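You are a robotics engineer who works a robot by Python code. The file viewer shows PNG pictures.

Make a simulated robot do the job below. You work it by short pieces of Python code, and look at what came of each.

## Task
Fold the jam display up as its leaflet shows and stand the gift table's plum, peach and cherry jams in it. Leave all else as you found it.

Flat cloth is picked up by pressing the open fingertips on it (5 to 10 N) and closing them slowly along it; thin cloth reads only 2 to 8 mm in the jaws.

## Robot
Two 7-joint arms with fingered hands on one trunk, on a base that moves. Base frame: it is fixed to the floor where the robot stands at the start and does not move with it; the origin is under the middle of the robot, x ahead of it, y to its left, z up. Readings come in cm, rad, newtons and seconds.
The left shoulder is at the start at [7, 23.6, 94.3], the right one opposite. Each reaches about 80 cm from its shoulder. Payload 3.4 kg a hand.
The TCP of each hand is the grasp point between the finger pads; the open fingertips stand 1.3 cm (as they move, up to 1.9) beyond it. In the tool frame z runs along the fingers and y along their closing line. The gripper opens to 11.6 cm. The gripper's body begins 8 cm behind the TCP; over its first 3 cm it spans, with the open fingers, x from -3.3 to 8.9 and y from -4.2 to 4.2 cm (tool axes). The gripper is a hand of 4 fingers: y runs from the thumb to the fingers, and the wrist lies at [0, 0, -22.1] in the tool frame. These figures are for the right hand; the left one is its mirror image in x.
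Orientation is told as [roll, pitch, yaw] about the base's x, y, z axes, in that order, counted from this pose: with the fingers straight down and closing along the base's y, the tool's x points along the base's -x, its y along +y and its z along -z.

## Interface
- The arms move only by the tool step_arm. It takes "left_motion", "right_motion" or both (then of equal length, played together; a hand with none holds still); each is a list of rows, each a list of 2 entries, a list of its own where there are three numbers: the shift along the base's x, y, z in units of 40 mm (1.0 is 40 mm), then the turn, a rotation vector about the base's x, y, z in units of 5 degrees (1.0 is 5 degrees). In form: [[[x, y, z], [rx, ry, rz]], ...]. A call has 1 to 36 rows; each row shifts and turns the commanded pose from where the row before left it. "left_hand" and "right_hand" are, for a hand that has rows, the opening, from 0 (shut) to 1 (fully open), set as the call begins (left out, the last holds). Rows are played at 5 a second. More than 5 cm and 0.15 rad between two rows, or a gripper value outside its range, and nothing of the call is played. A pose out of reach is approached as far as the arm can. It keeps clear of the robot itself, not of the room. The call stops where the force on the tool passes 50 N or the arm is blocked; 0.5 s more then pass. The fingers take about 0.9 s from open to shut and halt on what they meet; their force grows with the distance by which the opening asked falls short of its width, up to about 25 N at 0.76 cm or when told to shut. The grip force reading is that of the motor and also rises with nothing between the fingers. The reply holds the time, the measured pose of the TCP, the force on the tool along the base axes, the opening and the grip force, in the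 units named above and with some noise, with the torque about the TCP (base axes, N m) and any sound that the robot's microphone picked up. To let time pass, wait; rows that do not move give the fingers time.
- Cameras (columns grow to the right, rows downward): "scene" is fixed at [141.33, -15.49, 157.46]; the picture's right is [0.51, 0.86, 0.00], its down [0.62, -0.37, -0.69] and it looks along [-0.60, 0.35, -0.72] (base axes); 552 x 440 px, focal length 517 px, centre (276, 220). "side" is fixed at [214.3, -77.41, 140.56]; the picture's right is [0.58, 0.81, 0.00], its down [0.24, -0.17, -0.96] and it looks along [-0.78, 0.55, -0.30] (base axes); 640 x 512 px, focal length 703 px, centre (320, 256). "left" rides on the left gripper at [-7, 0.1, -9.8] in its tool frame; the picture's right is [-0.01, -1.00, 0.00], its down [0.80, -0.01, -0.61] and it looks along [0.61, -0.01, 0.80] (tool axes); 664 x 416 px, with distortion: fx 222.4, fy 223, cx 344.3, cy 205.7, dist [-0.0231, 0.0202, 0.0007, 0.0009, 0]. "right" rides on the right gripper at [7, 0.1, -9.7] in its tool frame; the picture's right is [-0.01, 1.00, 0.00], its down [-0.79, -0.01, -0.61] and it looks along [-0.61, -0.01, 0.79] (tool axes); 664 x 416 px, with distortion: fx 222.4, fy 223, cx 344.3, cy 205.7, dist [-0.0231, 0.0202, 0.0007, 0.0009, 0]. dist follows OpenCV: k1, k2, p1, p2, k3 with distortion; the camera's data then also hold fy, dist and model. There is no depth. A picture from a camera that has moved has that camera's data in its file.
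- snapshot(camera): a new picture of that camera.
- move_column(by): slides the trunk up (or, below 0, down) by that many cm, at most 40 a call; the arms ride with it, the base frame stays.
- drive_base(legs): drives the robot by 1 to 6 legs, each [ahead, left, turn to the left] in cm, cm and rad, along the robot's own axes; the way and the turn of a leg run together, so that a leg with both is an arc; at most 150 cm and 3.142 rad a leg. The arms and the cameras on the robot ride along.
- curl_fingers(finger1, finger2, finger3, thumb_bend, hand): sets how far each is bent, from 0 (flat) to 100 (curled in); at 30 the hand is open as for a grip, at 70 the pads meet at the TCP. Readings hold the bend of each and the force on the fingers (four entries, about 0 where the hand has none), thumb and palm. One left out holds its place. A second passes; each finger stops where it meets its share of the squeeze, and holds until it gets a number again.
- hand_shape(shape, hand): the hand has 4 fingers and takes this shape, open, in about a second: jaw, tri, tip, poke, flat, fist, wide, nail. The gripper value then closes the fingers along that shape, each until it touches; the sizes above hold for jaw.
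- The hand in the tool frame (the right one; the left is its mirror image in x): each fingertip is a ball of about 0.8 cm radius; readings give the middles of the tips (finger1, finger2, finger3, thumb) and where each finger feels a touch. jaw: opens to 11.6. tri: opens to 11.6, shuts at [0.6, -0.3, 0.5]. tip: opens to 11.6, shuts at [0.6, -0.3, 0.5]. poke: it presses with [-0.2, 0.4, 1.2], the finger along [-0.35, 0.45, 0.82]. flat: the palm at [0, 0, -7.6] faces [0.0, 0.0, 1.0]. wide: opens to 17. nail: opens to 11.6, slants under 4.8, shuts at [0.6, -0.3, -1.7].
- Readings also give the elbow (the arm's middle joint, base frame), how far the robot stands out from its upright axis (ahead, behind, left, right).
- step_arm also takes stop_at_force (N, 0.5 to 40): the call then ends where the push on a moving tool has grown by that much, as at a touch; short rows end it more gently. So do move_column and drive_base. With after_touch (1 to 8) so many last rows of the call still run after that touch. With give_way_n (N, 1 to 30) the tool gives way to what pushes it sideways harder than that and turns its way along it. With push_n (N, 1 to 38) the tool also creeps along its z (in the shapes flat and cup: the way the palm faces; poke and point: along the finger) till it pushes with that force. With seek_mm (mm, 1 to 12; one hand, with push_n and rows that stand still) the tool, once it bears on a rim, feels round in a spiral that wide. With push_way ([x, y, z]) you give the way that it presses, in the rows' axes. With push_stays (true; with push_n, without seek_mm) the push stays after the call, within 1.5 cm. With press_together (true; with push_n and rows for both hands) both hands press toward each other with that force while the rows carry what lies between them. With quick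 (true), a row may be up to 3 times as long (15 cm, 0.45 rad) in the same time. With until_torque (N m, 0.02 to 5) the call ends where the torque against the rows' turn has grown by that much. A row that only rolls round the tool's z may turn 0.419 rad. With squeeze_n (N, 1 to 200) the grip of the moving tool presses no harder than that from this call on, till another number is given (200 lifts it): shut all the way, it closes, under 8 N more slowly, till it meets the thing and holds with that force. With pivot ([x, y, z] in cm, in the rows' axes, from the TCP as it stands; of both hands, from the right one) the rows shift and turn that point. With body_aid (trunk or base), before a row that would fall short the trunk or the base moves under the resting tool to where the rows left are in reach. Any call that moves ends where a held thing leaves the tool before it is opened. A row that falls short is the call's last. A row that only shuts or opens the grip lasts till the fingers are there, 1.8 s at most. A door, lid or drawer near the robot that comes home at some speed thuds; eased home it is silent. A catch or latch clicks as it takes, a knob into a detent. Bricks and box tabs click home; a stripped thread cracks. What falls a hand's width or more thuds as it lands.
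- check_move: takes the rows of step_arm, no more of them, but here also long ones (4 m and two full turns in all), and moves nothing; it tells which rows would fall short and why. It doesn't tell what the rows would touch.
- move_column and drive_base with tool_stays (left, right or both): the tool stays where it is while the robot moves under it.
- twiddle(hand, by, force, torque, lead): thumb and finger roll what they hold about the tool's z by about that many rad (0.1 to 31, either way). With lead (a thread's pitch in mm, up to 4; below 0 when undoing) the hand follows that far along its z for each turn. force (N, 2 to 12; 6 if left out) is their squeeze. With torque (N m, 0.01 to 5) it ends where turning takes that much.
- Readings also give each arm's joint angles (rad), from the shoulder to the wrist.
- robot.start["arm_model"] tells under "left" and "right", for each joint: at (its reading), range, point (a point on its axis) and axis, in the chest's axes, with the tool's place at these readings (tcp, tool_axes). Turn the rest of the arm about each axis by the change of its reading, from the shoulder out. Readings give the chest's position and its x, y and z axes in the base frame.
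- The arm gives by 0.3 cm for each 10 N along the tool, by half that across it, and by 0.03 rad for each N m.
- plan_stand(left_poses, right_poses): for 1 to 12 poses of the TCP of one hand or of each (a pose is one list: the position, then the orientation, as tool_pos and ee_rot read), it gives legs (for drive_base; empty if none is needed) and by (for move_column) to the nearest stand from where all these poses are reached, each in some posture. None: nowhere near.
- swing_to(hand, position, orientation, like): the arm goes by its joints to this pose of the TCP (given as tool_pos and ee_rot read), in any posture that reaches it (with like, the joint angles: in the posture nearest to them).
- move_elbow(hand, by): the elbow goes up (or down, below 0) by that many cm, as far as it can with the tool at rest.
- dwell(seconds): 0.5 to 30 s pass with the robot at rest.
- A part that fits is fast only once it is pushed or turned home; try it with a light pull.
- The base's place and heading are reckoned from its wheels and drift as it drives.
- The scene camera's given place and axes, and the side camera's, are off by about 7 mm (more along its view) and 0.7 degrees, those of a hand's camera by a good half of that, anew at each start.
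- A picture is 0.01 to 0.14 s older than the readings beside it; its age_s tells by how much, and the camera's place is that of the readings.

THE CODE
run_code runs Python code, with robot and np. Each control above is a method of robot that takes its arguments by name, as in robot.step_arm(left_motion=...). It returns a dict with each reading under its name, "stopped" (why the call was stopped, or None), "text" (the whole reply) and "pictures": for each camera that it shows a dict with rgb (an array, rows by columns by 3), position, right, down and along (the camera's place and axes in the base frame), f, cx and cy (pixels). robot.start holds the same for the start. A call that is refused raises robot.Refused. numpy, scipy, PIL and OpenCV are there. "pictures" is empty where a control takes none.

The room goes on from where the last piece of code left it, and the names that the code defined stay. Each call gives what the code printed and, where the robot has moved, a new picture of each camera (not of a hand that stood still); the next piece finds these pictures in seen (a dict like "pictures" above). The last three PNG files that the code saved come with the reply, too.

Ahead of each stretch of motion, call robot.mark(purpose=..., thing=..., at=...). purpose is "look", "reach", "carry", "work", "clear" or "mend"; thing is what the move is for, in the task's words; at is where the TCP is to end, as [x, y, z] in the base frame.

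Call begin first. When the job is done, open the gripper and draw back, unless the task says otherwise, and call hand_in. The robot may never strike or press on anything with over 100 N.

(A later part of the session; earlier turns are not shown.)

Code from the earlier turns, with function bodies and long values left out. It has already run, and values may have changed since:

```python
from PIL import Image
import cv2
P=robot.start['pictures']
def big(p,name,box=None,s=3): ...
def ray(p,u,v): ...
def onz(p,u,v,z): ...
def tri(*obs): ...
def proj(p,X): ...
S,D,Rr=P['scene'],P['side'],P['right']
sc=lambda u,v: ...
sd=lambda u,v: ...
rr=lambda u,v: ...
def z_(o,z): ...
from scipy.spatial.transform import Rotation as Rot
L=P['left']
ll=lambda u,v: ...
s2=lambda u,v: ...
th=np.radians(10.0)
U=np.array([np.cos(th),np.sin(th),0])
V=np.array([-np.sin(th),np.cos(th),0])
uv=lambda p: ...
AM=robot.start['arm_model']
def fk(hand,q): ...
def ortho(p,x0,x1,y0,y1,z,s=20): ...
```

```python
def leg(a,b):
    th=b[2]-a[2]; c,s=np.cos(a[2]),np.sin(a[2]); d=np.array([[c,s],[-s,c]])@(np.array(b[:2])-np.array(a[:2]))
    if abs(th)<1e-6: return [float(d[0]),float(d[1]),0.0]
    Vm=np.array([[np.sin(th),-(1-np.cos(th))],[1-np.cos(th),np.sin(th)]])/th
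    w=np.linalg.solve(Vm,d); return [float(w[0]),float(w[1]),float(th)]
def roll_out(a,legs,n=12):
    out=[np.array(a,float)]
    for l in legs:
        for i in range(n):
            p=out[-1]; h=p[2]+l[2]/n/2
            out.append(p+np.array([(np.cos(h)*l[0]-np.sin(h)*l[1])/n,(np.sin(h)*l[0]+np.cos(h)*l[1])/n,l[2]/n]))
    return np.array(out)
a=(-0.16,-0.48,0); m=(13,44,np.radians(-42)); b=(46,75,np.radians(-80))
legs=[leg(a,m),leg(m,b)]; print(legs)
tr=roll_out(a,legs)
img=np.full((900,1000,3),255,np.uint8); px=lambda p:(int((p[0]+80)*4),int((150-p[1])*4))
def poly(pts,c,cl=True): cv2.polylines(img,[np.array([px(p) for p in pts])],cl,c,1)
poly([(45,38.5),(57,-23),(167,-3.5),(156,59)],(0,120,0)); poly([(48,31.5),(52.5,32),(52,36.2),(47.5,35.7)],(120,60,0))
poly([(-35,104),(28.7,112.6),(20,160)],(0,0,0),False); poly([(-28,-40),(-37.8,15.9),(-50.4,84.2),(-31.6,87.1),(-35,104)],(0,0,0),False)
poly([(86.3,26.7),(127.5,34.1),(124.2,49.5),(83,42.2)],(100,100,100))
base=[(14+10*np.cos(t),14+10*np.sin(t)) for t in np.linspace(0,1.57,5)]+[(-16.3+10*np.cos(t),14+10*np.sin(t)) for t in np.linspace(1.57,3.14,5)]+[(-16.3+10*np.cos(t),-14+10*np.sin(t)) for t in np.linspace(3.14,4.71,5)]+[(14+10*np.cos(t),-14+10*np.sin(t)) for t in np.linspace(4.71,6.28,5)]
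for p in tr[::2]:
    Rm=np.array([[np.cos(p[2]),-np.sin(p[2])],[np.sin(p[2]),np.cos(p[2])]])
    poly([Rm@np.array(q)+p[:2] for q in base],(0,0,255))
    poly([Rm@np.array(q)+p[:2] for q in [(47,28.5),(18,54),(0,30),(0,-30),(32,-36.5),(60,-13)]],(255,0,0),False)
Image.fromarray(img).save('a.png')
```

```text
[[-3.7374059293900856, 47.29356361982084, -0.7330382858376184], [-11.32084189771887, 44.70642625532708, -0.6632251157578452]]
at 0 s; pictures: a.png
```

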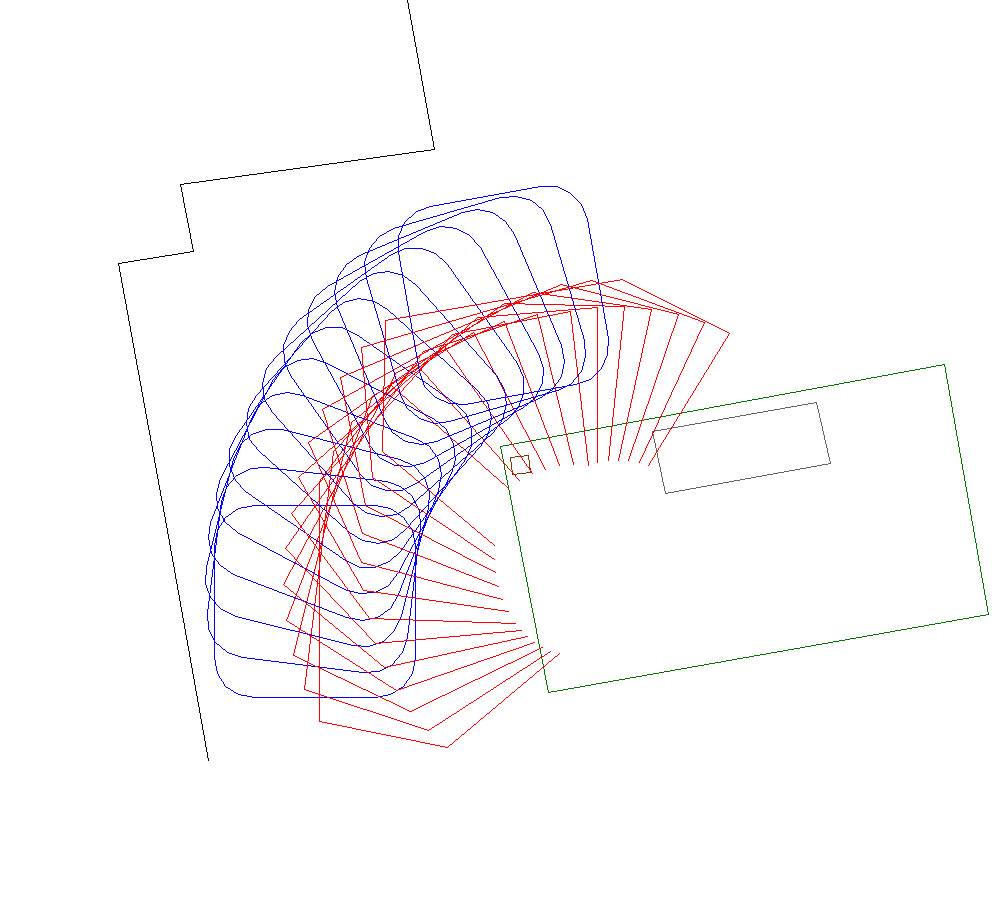

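```python
def show(r,keys=None):
    print('t',r['t'],'stopped',r['stopped'])
    for h in ['left','right']:
        if h+'_tool_pos' in r:
            print(h,np.array(r[h+'_tool_pos']),'rot',np.round(np.degrees(r[h+'_ee_rot']),1),'F',r[h+'_ft_force'],'w',r[h+'_width'],'ff',r[h+'_finger_force'],r[h+'_shape'],'q',np.array(r[h+'_joint angles']),'elb',np.array(r[h+'_elbow']))
    print('base',r['robot x, y, heading'],'chest',r['chest position'])
    for ln in r['text'].split('\n'):
        if not ln.startswith(('left_','right_','t:','trunk travel','robot x','stands out','chest ')): print('  |',ln)
LOG=[]
def keep(r):
    global last
    last=r; LOG.append(r); return r
keep(robot.start)
m=(17,42,np.radians(-41)); b=(46,74,np.radians(-80))
legs=[leg(a,m),leg(m,b)]
robot.mark(purpose='look',thing='leaflet',at=[80.7,41.5,114.6])
r=keep(robot.move_column(by=20)); show(r)
r=keep(robot.drive_base(legs=legs)); show(r)
```

```text
t 3.0 stopped None
left [ 38.02  28.52 114.53] rot [-0.1  0.1  0. ] F [-0.3, -0.4, -0.6] w 11.59 ff 0.0 jaw q [ 2.21  1.14 -1.57  1.9  -1.1   2.01 -0.71] elb [ 18.44  47.21 122.52]
right [ 55.17 -13.55 114.  ] rot [-0.1  0.2  0.1] F [-0.4, -0.6, 0.2] w 11.59 ff 0.0 jaw q [ 1.88  0.31 -1.32  0.98  1.63 -2.02 -0.85] elb [ 32.42 -29.32 123.33]
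base [-0.16, -0.48, -0.001] chest [0.25, 0.09, 114.39]
t 8.5 stopped None
left [ 80.03  41.55 114.75] rot [  0.    0.2 -80. ] F [-0.1, 0.7, -0.4] w 11.59 ff 0.1 jaw q [ 2.21  1.13 -1.57  1.89 -1.1   2.01 -0.7 ] elb [ 95.22  64.38 122.98]
right [ 41.57  17.37 114.06] rot [ -0.2   0.3 -80. ] F [0.6, 0.2, -0.6] w 11.59 ff 0.2 jaw q [ 1.88  0.31 -1.32  0.97  1.63 -2.02 -0.86] elb [ 22.23  37.45 123.2 ]
base [45.33, 74.07, -1.399] chest [45.52, 73.69, 114.42]
at 8 s; pictures: scene, right, left, side
```

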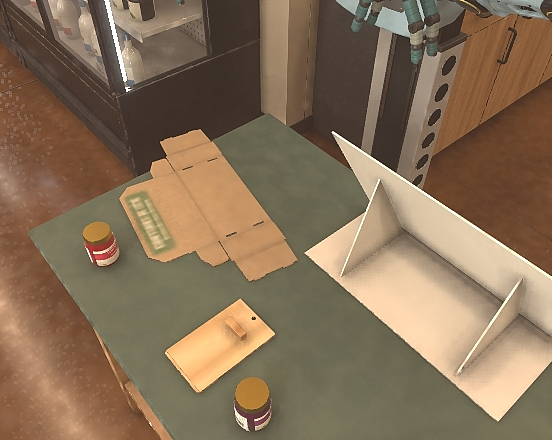

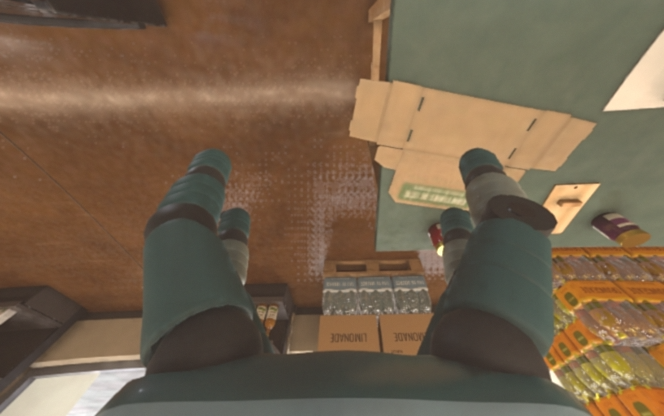

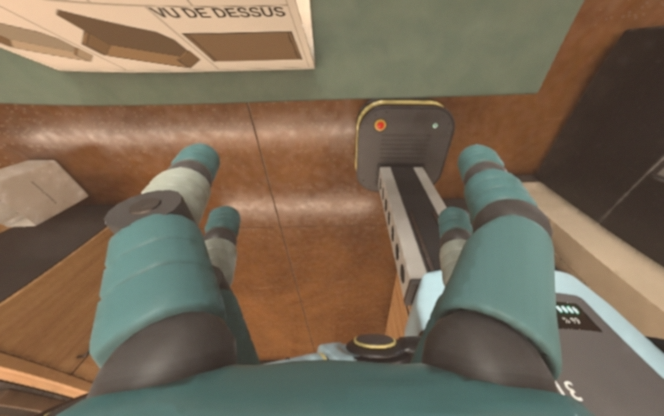

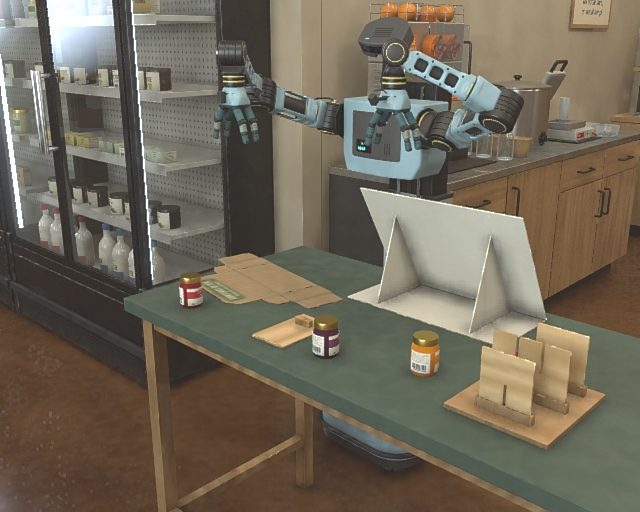

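```python
R0=np.diag([-1.,1,-1])
def Rof(e): return Rot.from_euler('xyz',e).as_matrix()@R0
def eul(R): return Rot.from_matrix(R@R0.T).as_euler('xyz')
def pose(r,h): return np.array(r[h+'_tool_pos'],float),Rof(r[h+'_ee_rot'])
def rv(ax,deg): return Rot.from_rotvec(np.array(ax,float)/np.linalg.norm(ax)*np.radians(deg)).as_matrix()
Z=np.array([0,0,1.])
def rows_from(poses):
    out=[]
    for (p0,Ra),(p1,Rb) in zip(poses[:-1],poses[1:]):
        out.append([((np.array(p1)-p0)/4).tolist(),(np.degrees(Rot.from_matrix(Rb@Ra.T).as_rotvec())/5).tolist()])
    return out
def slerp(Ra,Rb,s): return Rot.from_rotvec(Rot.from_matrix(Rb@Ra.T).as_rotvec()*s).as_matrix()@Ra
CAM={}
for h in ['left','right']:
    p,R=pose(robot.start,h); c=P[h]
    CAM[h]=(R.T@(c['position']-p),R.T@np.stack([c['right'],c['down'],c['along']],1))
def camat(h,p,R):
    c=dict(P[h]); c['position']=p+R@CAM[h][0]; M=R@CAM[h][1]; c['right'],c['down'],c['along']=M.T; return c
LC=np.array([[86.3,26.7,106.5],[127.5,34.1,106.5],[124.2,49.5,80.3],[83,42.2,80.3]])
print(proj(seen['left'],LC[2:]))
cen=LC.mean(0); nrm=V*np.cos(np.radians(31))+Z*np.sin(np.radians(31)); upl=Z*np.cos(np.radians(31))-V*np.sin(np.radians(31))
ims=[]
for d,off,tilt in [(30,0,45),(27,-4,48),(25,6,30)]:
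    Rt=rv(U,-tilt)@Rof([0,0,np.radians(100)])
    cp=cen+nrm*d+upl*off
    pt=cp-Rt@CAM['left'][0]
    c=camat('left',pt,Rt); print(pt,Rt[:,2],'wrist',pt-22.1*Rt[:,2],c['along'])
    im=seen['left']['rgb'].copy(); cv2.polylines(im,[proj(c,LC).astype(np.int32)],True,(255,255,0),2); ims.append(im)
Image.fromarray(np.vstack(ims)).save('a.png')
big(seen['left'],'b.png',(0,0,340,100),4)
```

```text
[[ 86.08  81.27]
 [327.55  85.84]]
[102.93  51.77 107.02] [ 0.12 -0.7  -0.71] wrist [100.22  67.16 122.65] [ 0.18 -0.97 -0.13]
[103.04  51.19 102.67] [ 0.13 -0.73 -0.67] wrist [100.19  67.37 117.46] [ 0.18 -0.98 -0.08]
[104.06  45.38 106.58] [ 0.09 -0.49 -0.87] wrist [102.14  56.26 125.72] [ 0.17 -0.91 -0.39]
at 8 s; pictures: a.png, b.png
```

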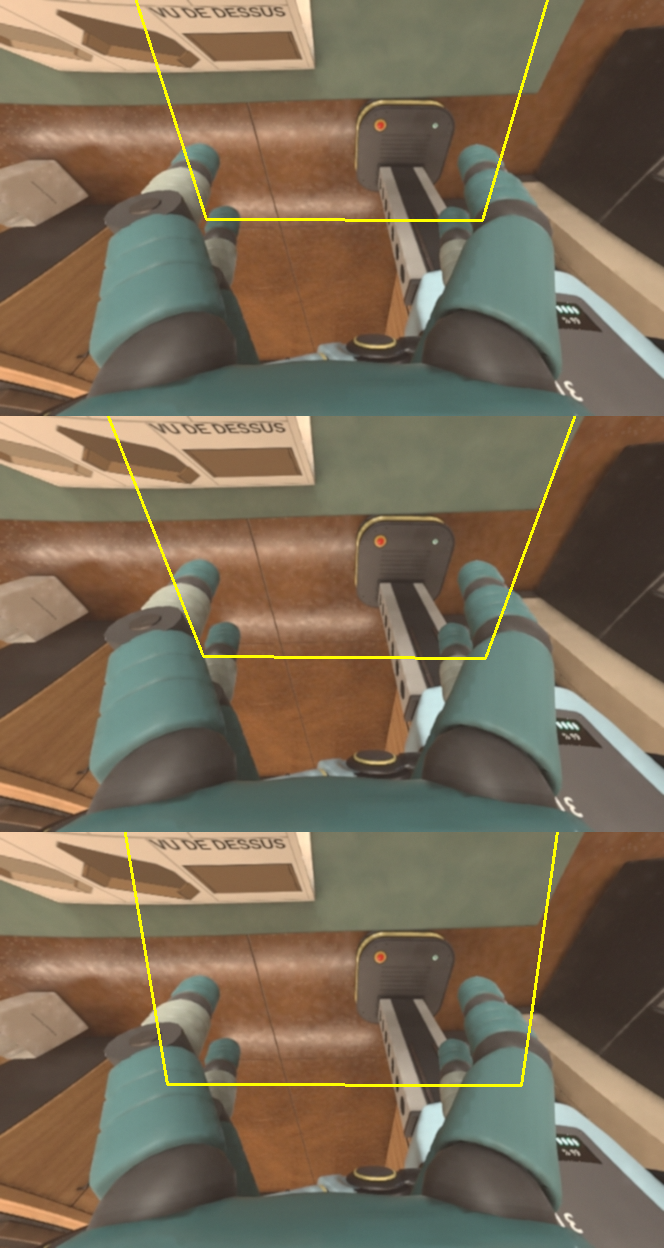

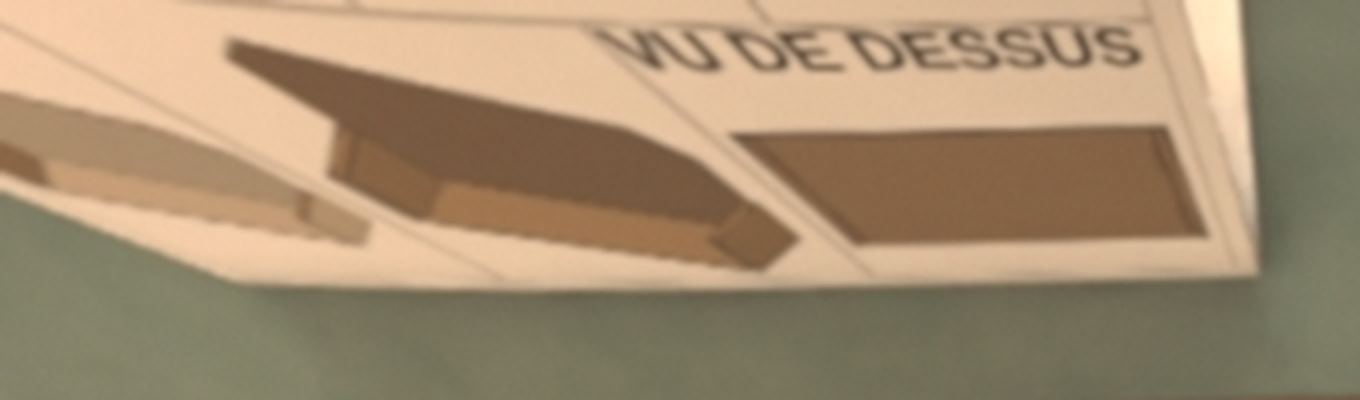

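```python
def ease(n): 
    s=np.linspace(0,1,n+1); return 0.5*s+0.5*(3*s**2-2*s**3)
p0,Ra=pose(last,'left')
d,off,tilt=29,7,26
Rt=rv(U,-tilt)@Rof([0,0,np.radians(100)]); cp=cen+np.array([1.5,-1.5,0])+nrm*d+upl*off; pt=cp-Rt@CAM['left'][0]; print(pt)
ps=[]
for s in ease(28):
    ps.append((p0+(pt-p0)*s+Z*2*np.sin(np.pi*s), rv(U,-tilt*s)@rv(Z,180*s)@Ra))
rows=rows_from(ps)
print(max(np.linalg.norm(x[1]) for x in rows)*5)
c=robot.check_move(left_motion=rows); print(c['text'] if isinstance(c,dict) else c)
cc=camat('left',*ps[-1]); print(proj(cc,LC+np.array([1.5,-1.5,0])))
```

```text
[104.99  47.1  108.74]
8.110690459334883
every row is in reach
left fingertips at the last pose, as now bent (base frame): [[98.3, 47.7, 107.4], [98.9, 44.3, 109.1], [111.9, 46.6, 109.1], [111.3, 50.0, 107.4]]
[[188.12 250.18]
 [500.81 251.53]
 [513.69   5.45]
 [168.56   1.52]]
at 8 s; pictures: scene, side
```

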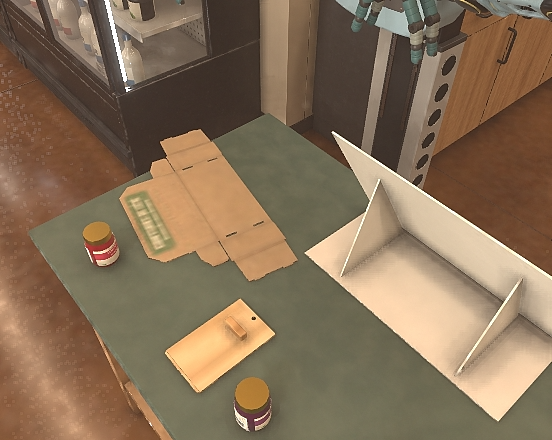

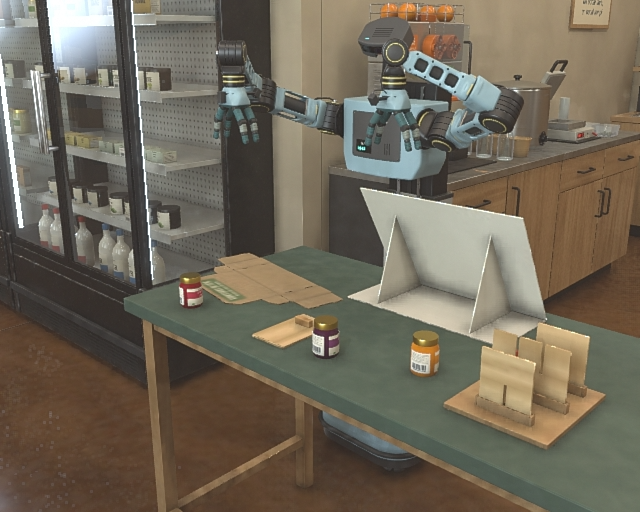

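```python
tilt=24
Rt=rv(U,-tilt)@Rof([0,0,np.radians(100)]); pt=cp-Rt@CAM['left'][0]
ps=[(p0+(pt-p0)*s+Z*2*np.sin(np.pi*s), rv(U,-tilt*s)@rv(Z,180*s)@Ra) for s in ease(28)]
robot.mark(purpose='look',thing='leaflet',at=pt.tolist())
r=keep(robot.step_arm(left_motion=rows_from(ps))); show(r)
def avg(cam,n=4):
    ims=[]
    for i in range(n):
        s=robot.snapshot(camera=cam); p=s['pictures'][cam]; ims.append(p['rgb'].astype(float))
    p=dict(p); p['rgb']=np.mean(ims,0).round().astype(np.uint8); return p
LF=avg('left')
big(np.ascontiguousarray(LF['rgb'][::-1,::-1]),'a.png',(120,120,530,416),3.4)
```

```text
t 14.6 stopped None
left [105.1   47.4  108.17] rot [  0.2  24.1 100.2] F [-0.2, 0.2, -0.5] w 11.59 ff 0.1 jaw q [ 2.31  1.87 -1.67  1.85 -1.6   1.8   1.56] elb [ 95.94  79.89 110.7 ]
right [ 41.67  17.48 114.03] rot [ -0.2   0.2 -80. ] F [-0.9, -0.7, -0.5] w 11.59 ff 0.1 jaw q [ 1.88  0.31 -1.32  0.96  1.63 -2.02 -0.86] elb [ 22.18  37.09 122.94]
base [45.33, 74.07, -1.399] chest [45.64, 73.98, 114.14]
  | left joints allow a turn about the tool's z of: [4.538, -1.396]
at 15 s; pictures: scene, left, side, a.png
```

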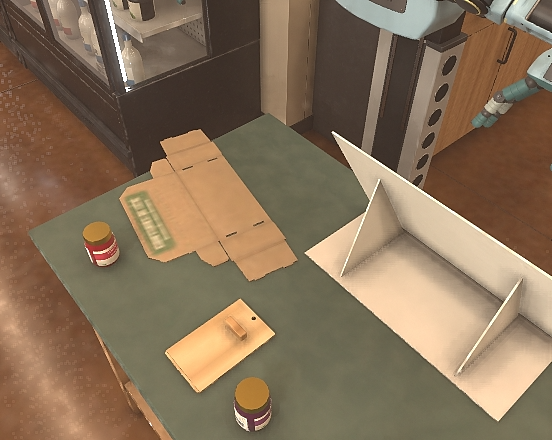

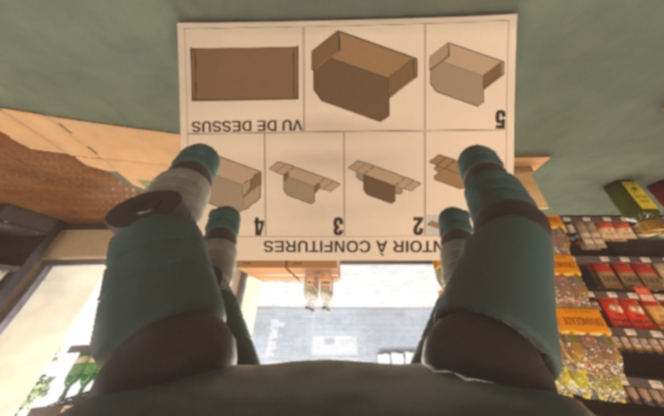

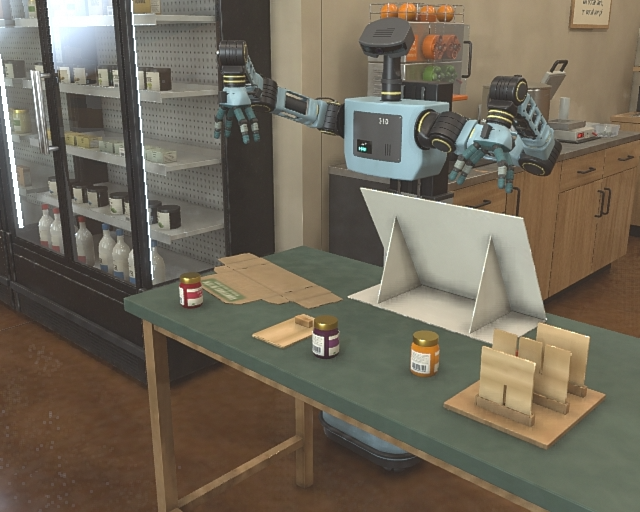

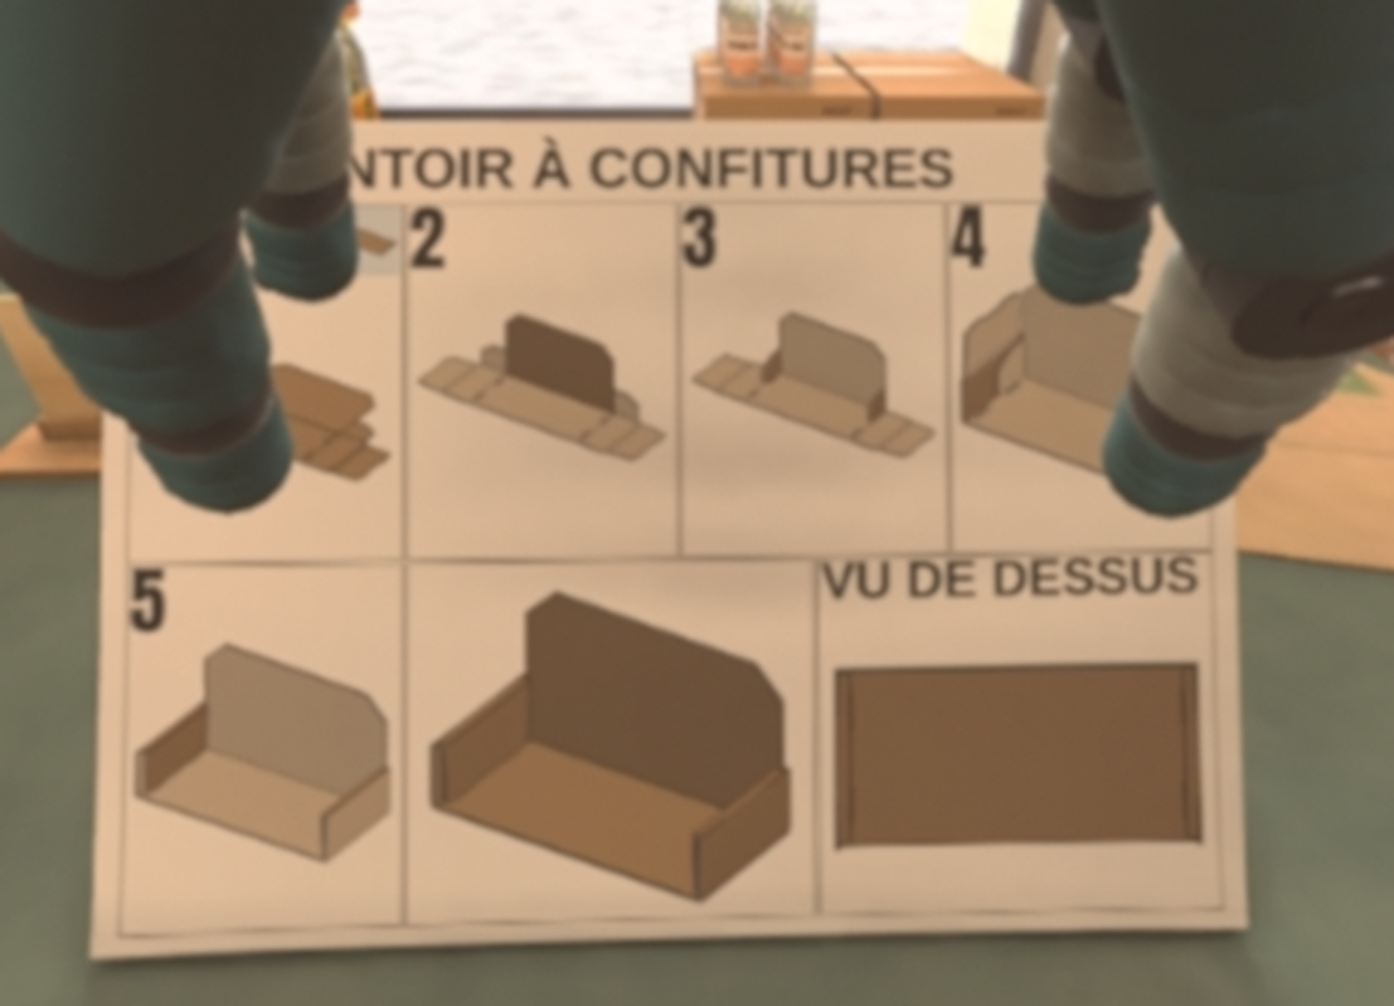

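```python
RF=avg('right'); SF=avg('scene',6); DF=avg('side',6)
big(DF,'a.png',(170,235,370,325),7)
big(SF,'b.png',(105,115,315,295),6)
big(np.ascontiguousarray(RF['rgb'][::-1,::-1]),'c.png',(664-620,416-260,664-335,416-50),5)
```

```text
at 15 s; pictures: a.png, b.png, c.png
```

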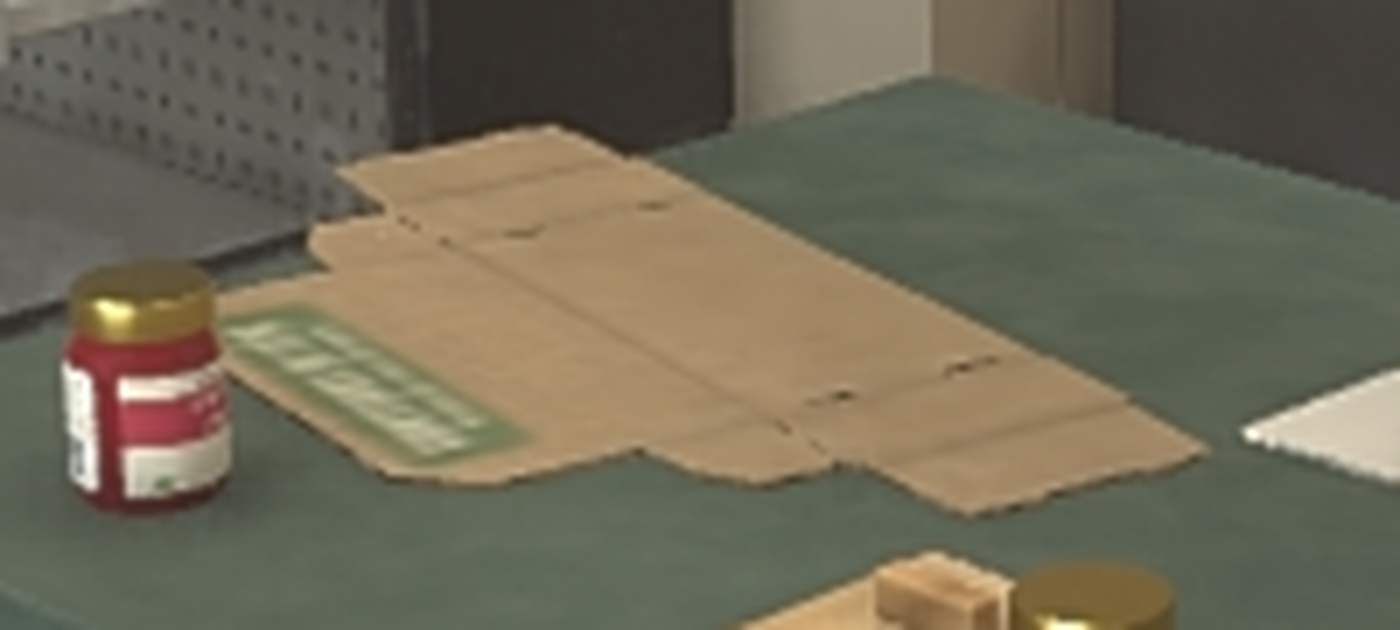

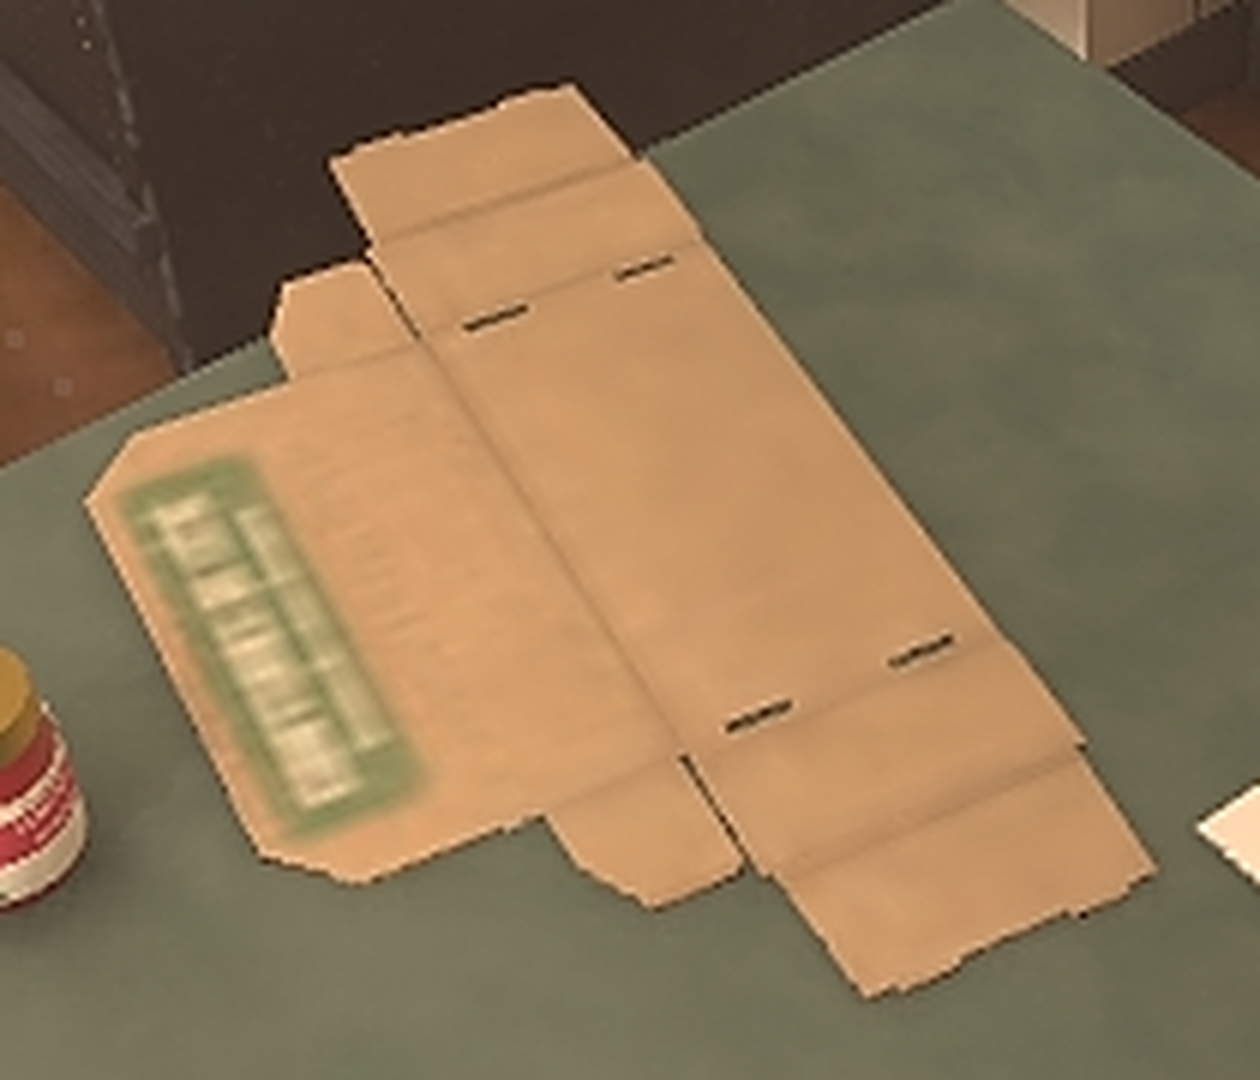

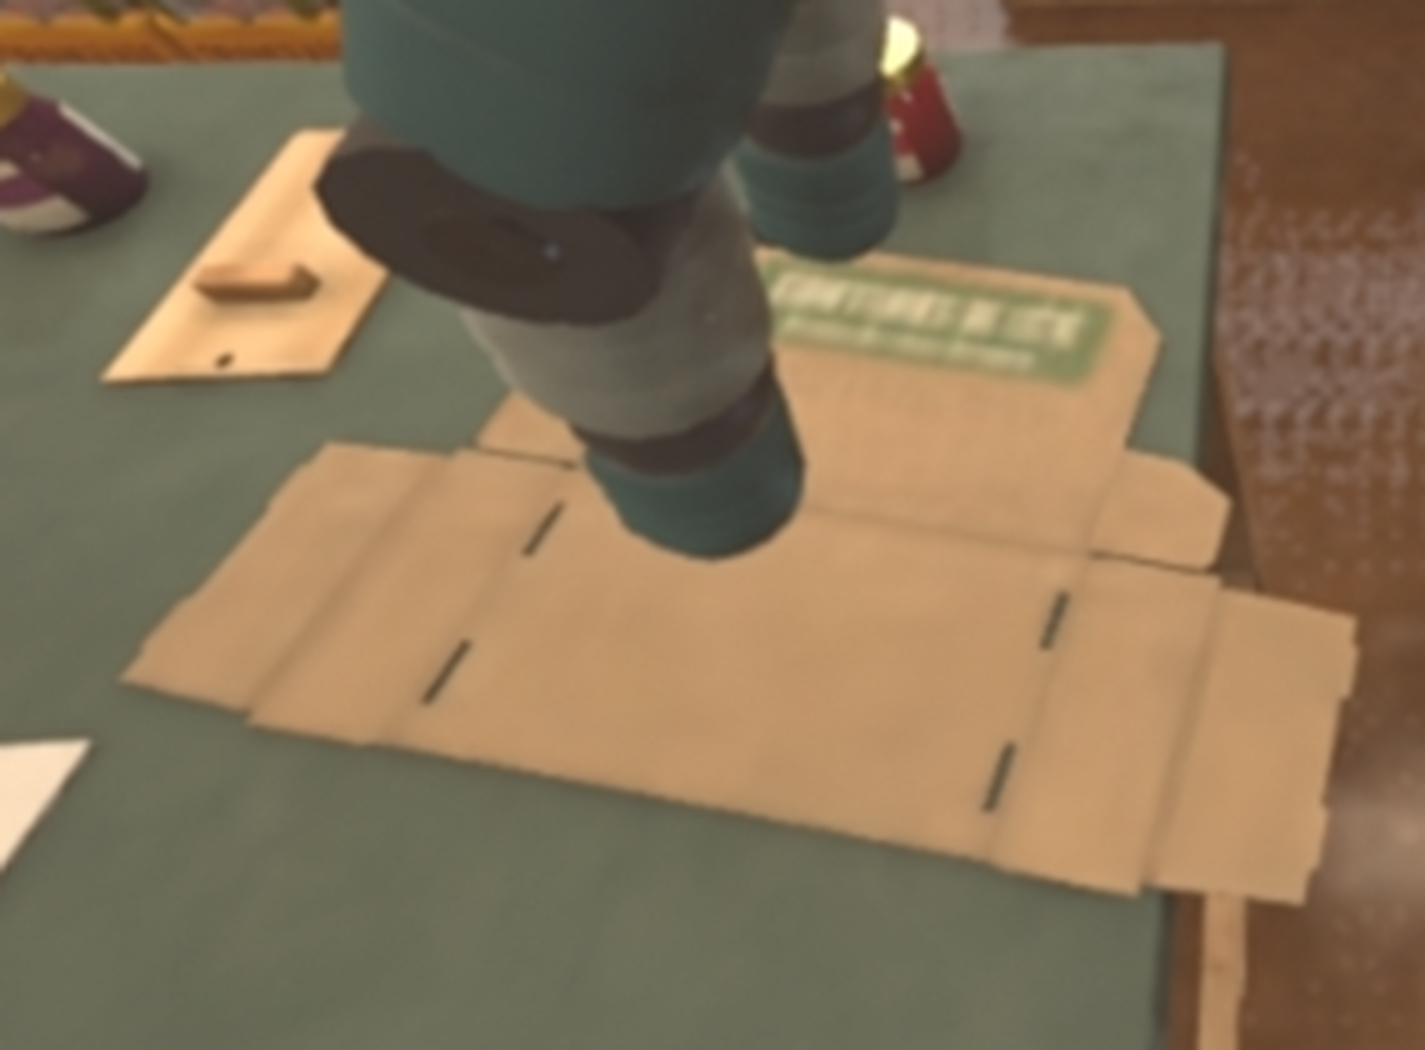

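```python
def tips(r,h):
    p,R=pose(r,h); return p+np.array(r[h+'_fingertips'])@R.T
def overlay(p,name,pts=None,lines=None,box=None,s=3,rot=False,circ=None):
    H,W=p['rgb'].shape[:2]
    if box is None: box=(0,0,W,H)
    im=np.array(Image.fromarray(p['rgb']).crop(box).resize((int((box[2]-box[0])*s),int((box[3]-box[1])*s)),Image.LANCZOS))
    T=lambda q:((np.array(q)-box[:2])*s)
    def front(X): return (np.atleast_2d(X)-p['position'])@np.array(p['along'])>1.0
    if lines is not None:
        for l in lines:
            l=np.array(l,float); d=np.vstack([np.linspace(a,b,12) for a,b in zip(l[:-1],l[1:])])
            c=(d-p['position']); ok=(c@p['along']>0.45*np.linalg.norm(c,axis=1))
            q=T(proj(p,d))
            for i in range(len(d)-1):
                if ok[i] and ok[i+1]: cv2.line(im,tuple((q[i]*8).astype(int).tolist()),tuple((q[i+1]*8).astype(int).tolist()),(0,255,255),1,cv2.LINE_AA,3)
    if pts is not None:
        for X in np.atleast_2d(pts):
            if not front(X)[0]: continue
            q=T(proj(p,X)[0]); rad=3 if circ is None else circ*p['f']/((X-p['position'])@p['along'])*s
            cv2.circle(im,tuple(q.astype(int).tolist()),int(rad),(255,0,0),1,cv2.LINE_AA)
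    if rot: im=np.ascontiguousarray(im[::-1,::-1])
    if name: Image.fromarray(im).save(name)
    return im
a1=overlay(P['right'],None,tips(robot.start,'right'),box=(140,120,560,270),s=3.3,circ=0.8)
a2=overlay(P['left'],None,tips(robot.start,'left'),box=(140,120,560,270),s=3.3,circ=0.8)
Image.fromarray(np.vstack([a1,a2])).save('a.png')
T0=np.vstack([tips(robot.start,'right'),tips(robot.start,'left')])
overlay(P['scene'],'b.png',T0,box=(0,20,270,190),s=5,circ=0.8)
T1=np.vstack([tips(last,'right'),tips(last,'left')])
a1=overlay(P['side'],None,T0,box=(110,170,310,255),s=7,circ=0.8)
a2=overlay(DF,None,T1,box=(190,110,290,195),s=7,circ=0.8); a3=overlay(DF,None,T1,box=(430,125,530,210),s=7,circ=0.8)
Image.fromarray(np.vstack([a1,np.hstack([a2,a3])])).save('c.png')
```

```text
at 15 s; pictures: a.png, b.png, c.png
```

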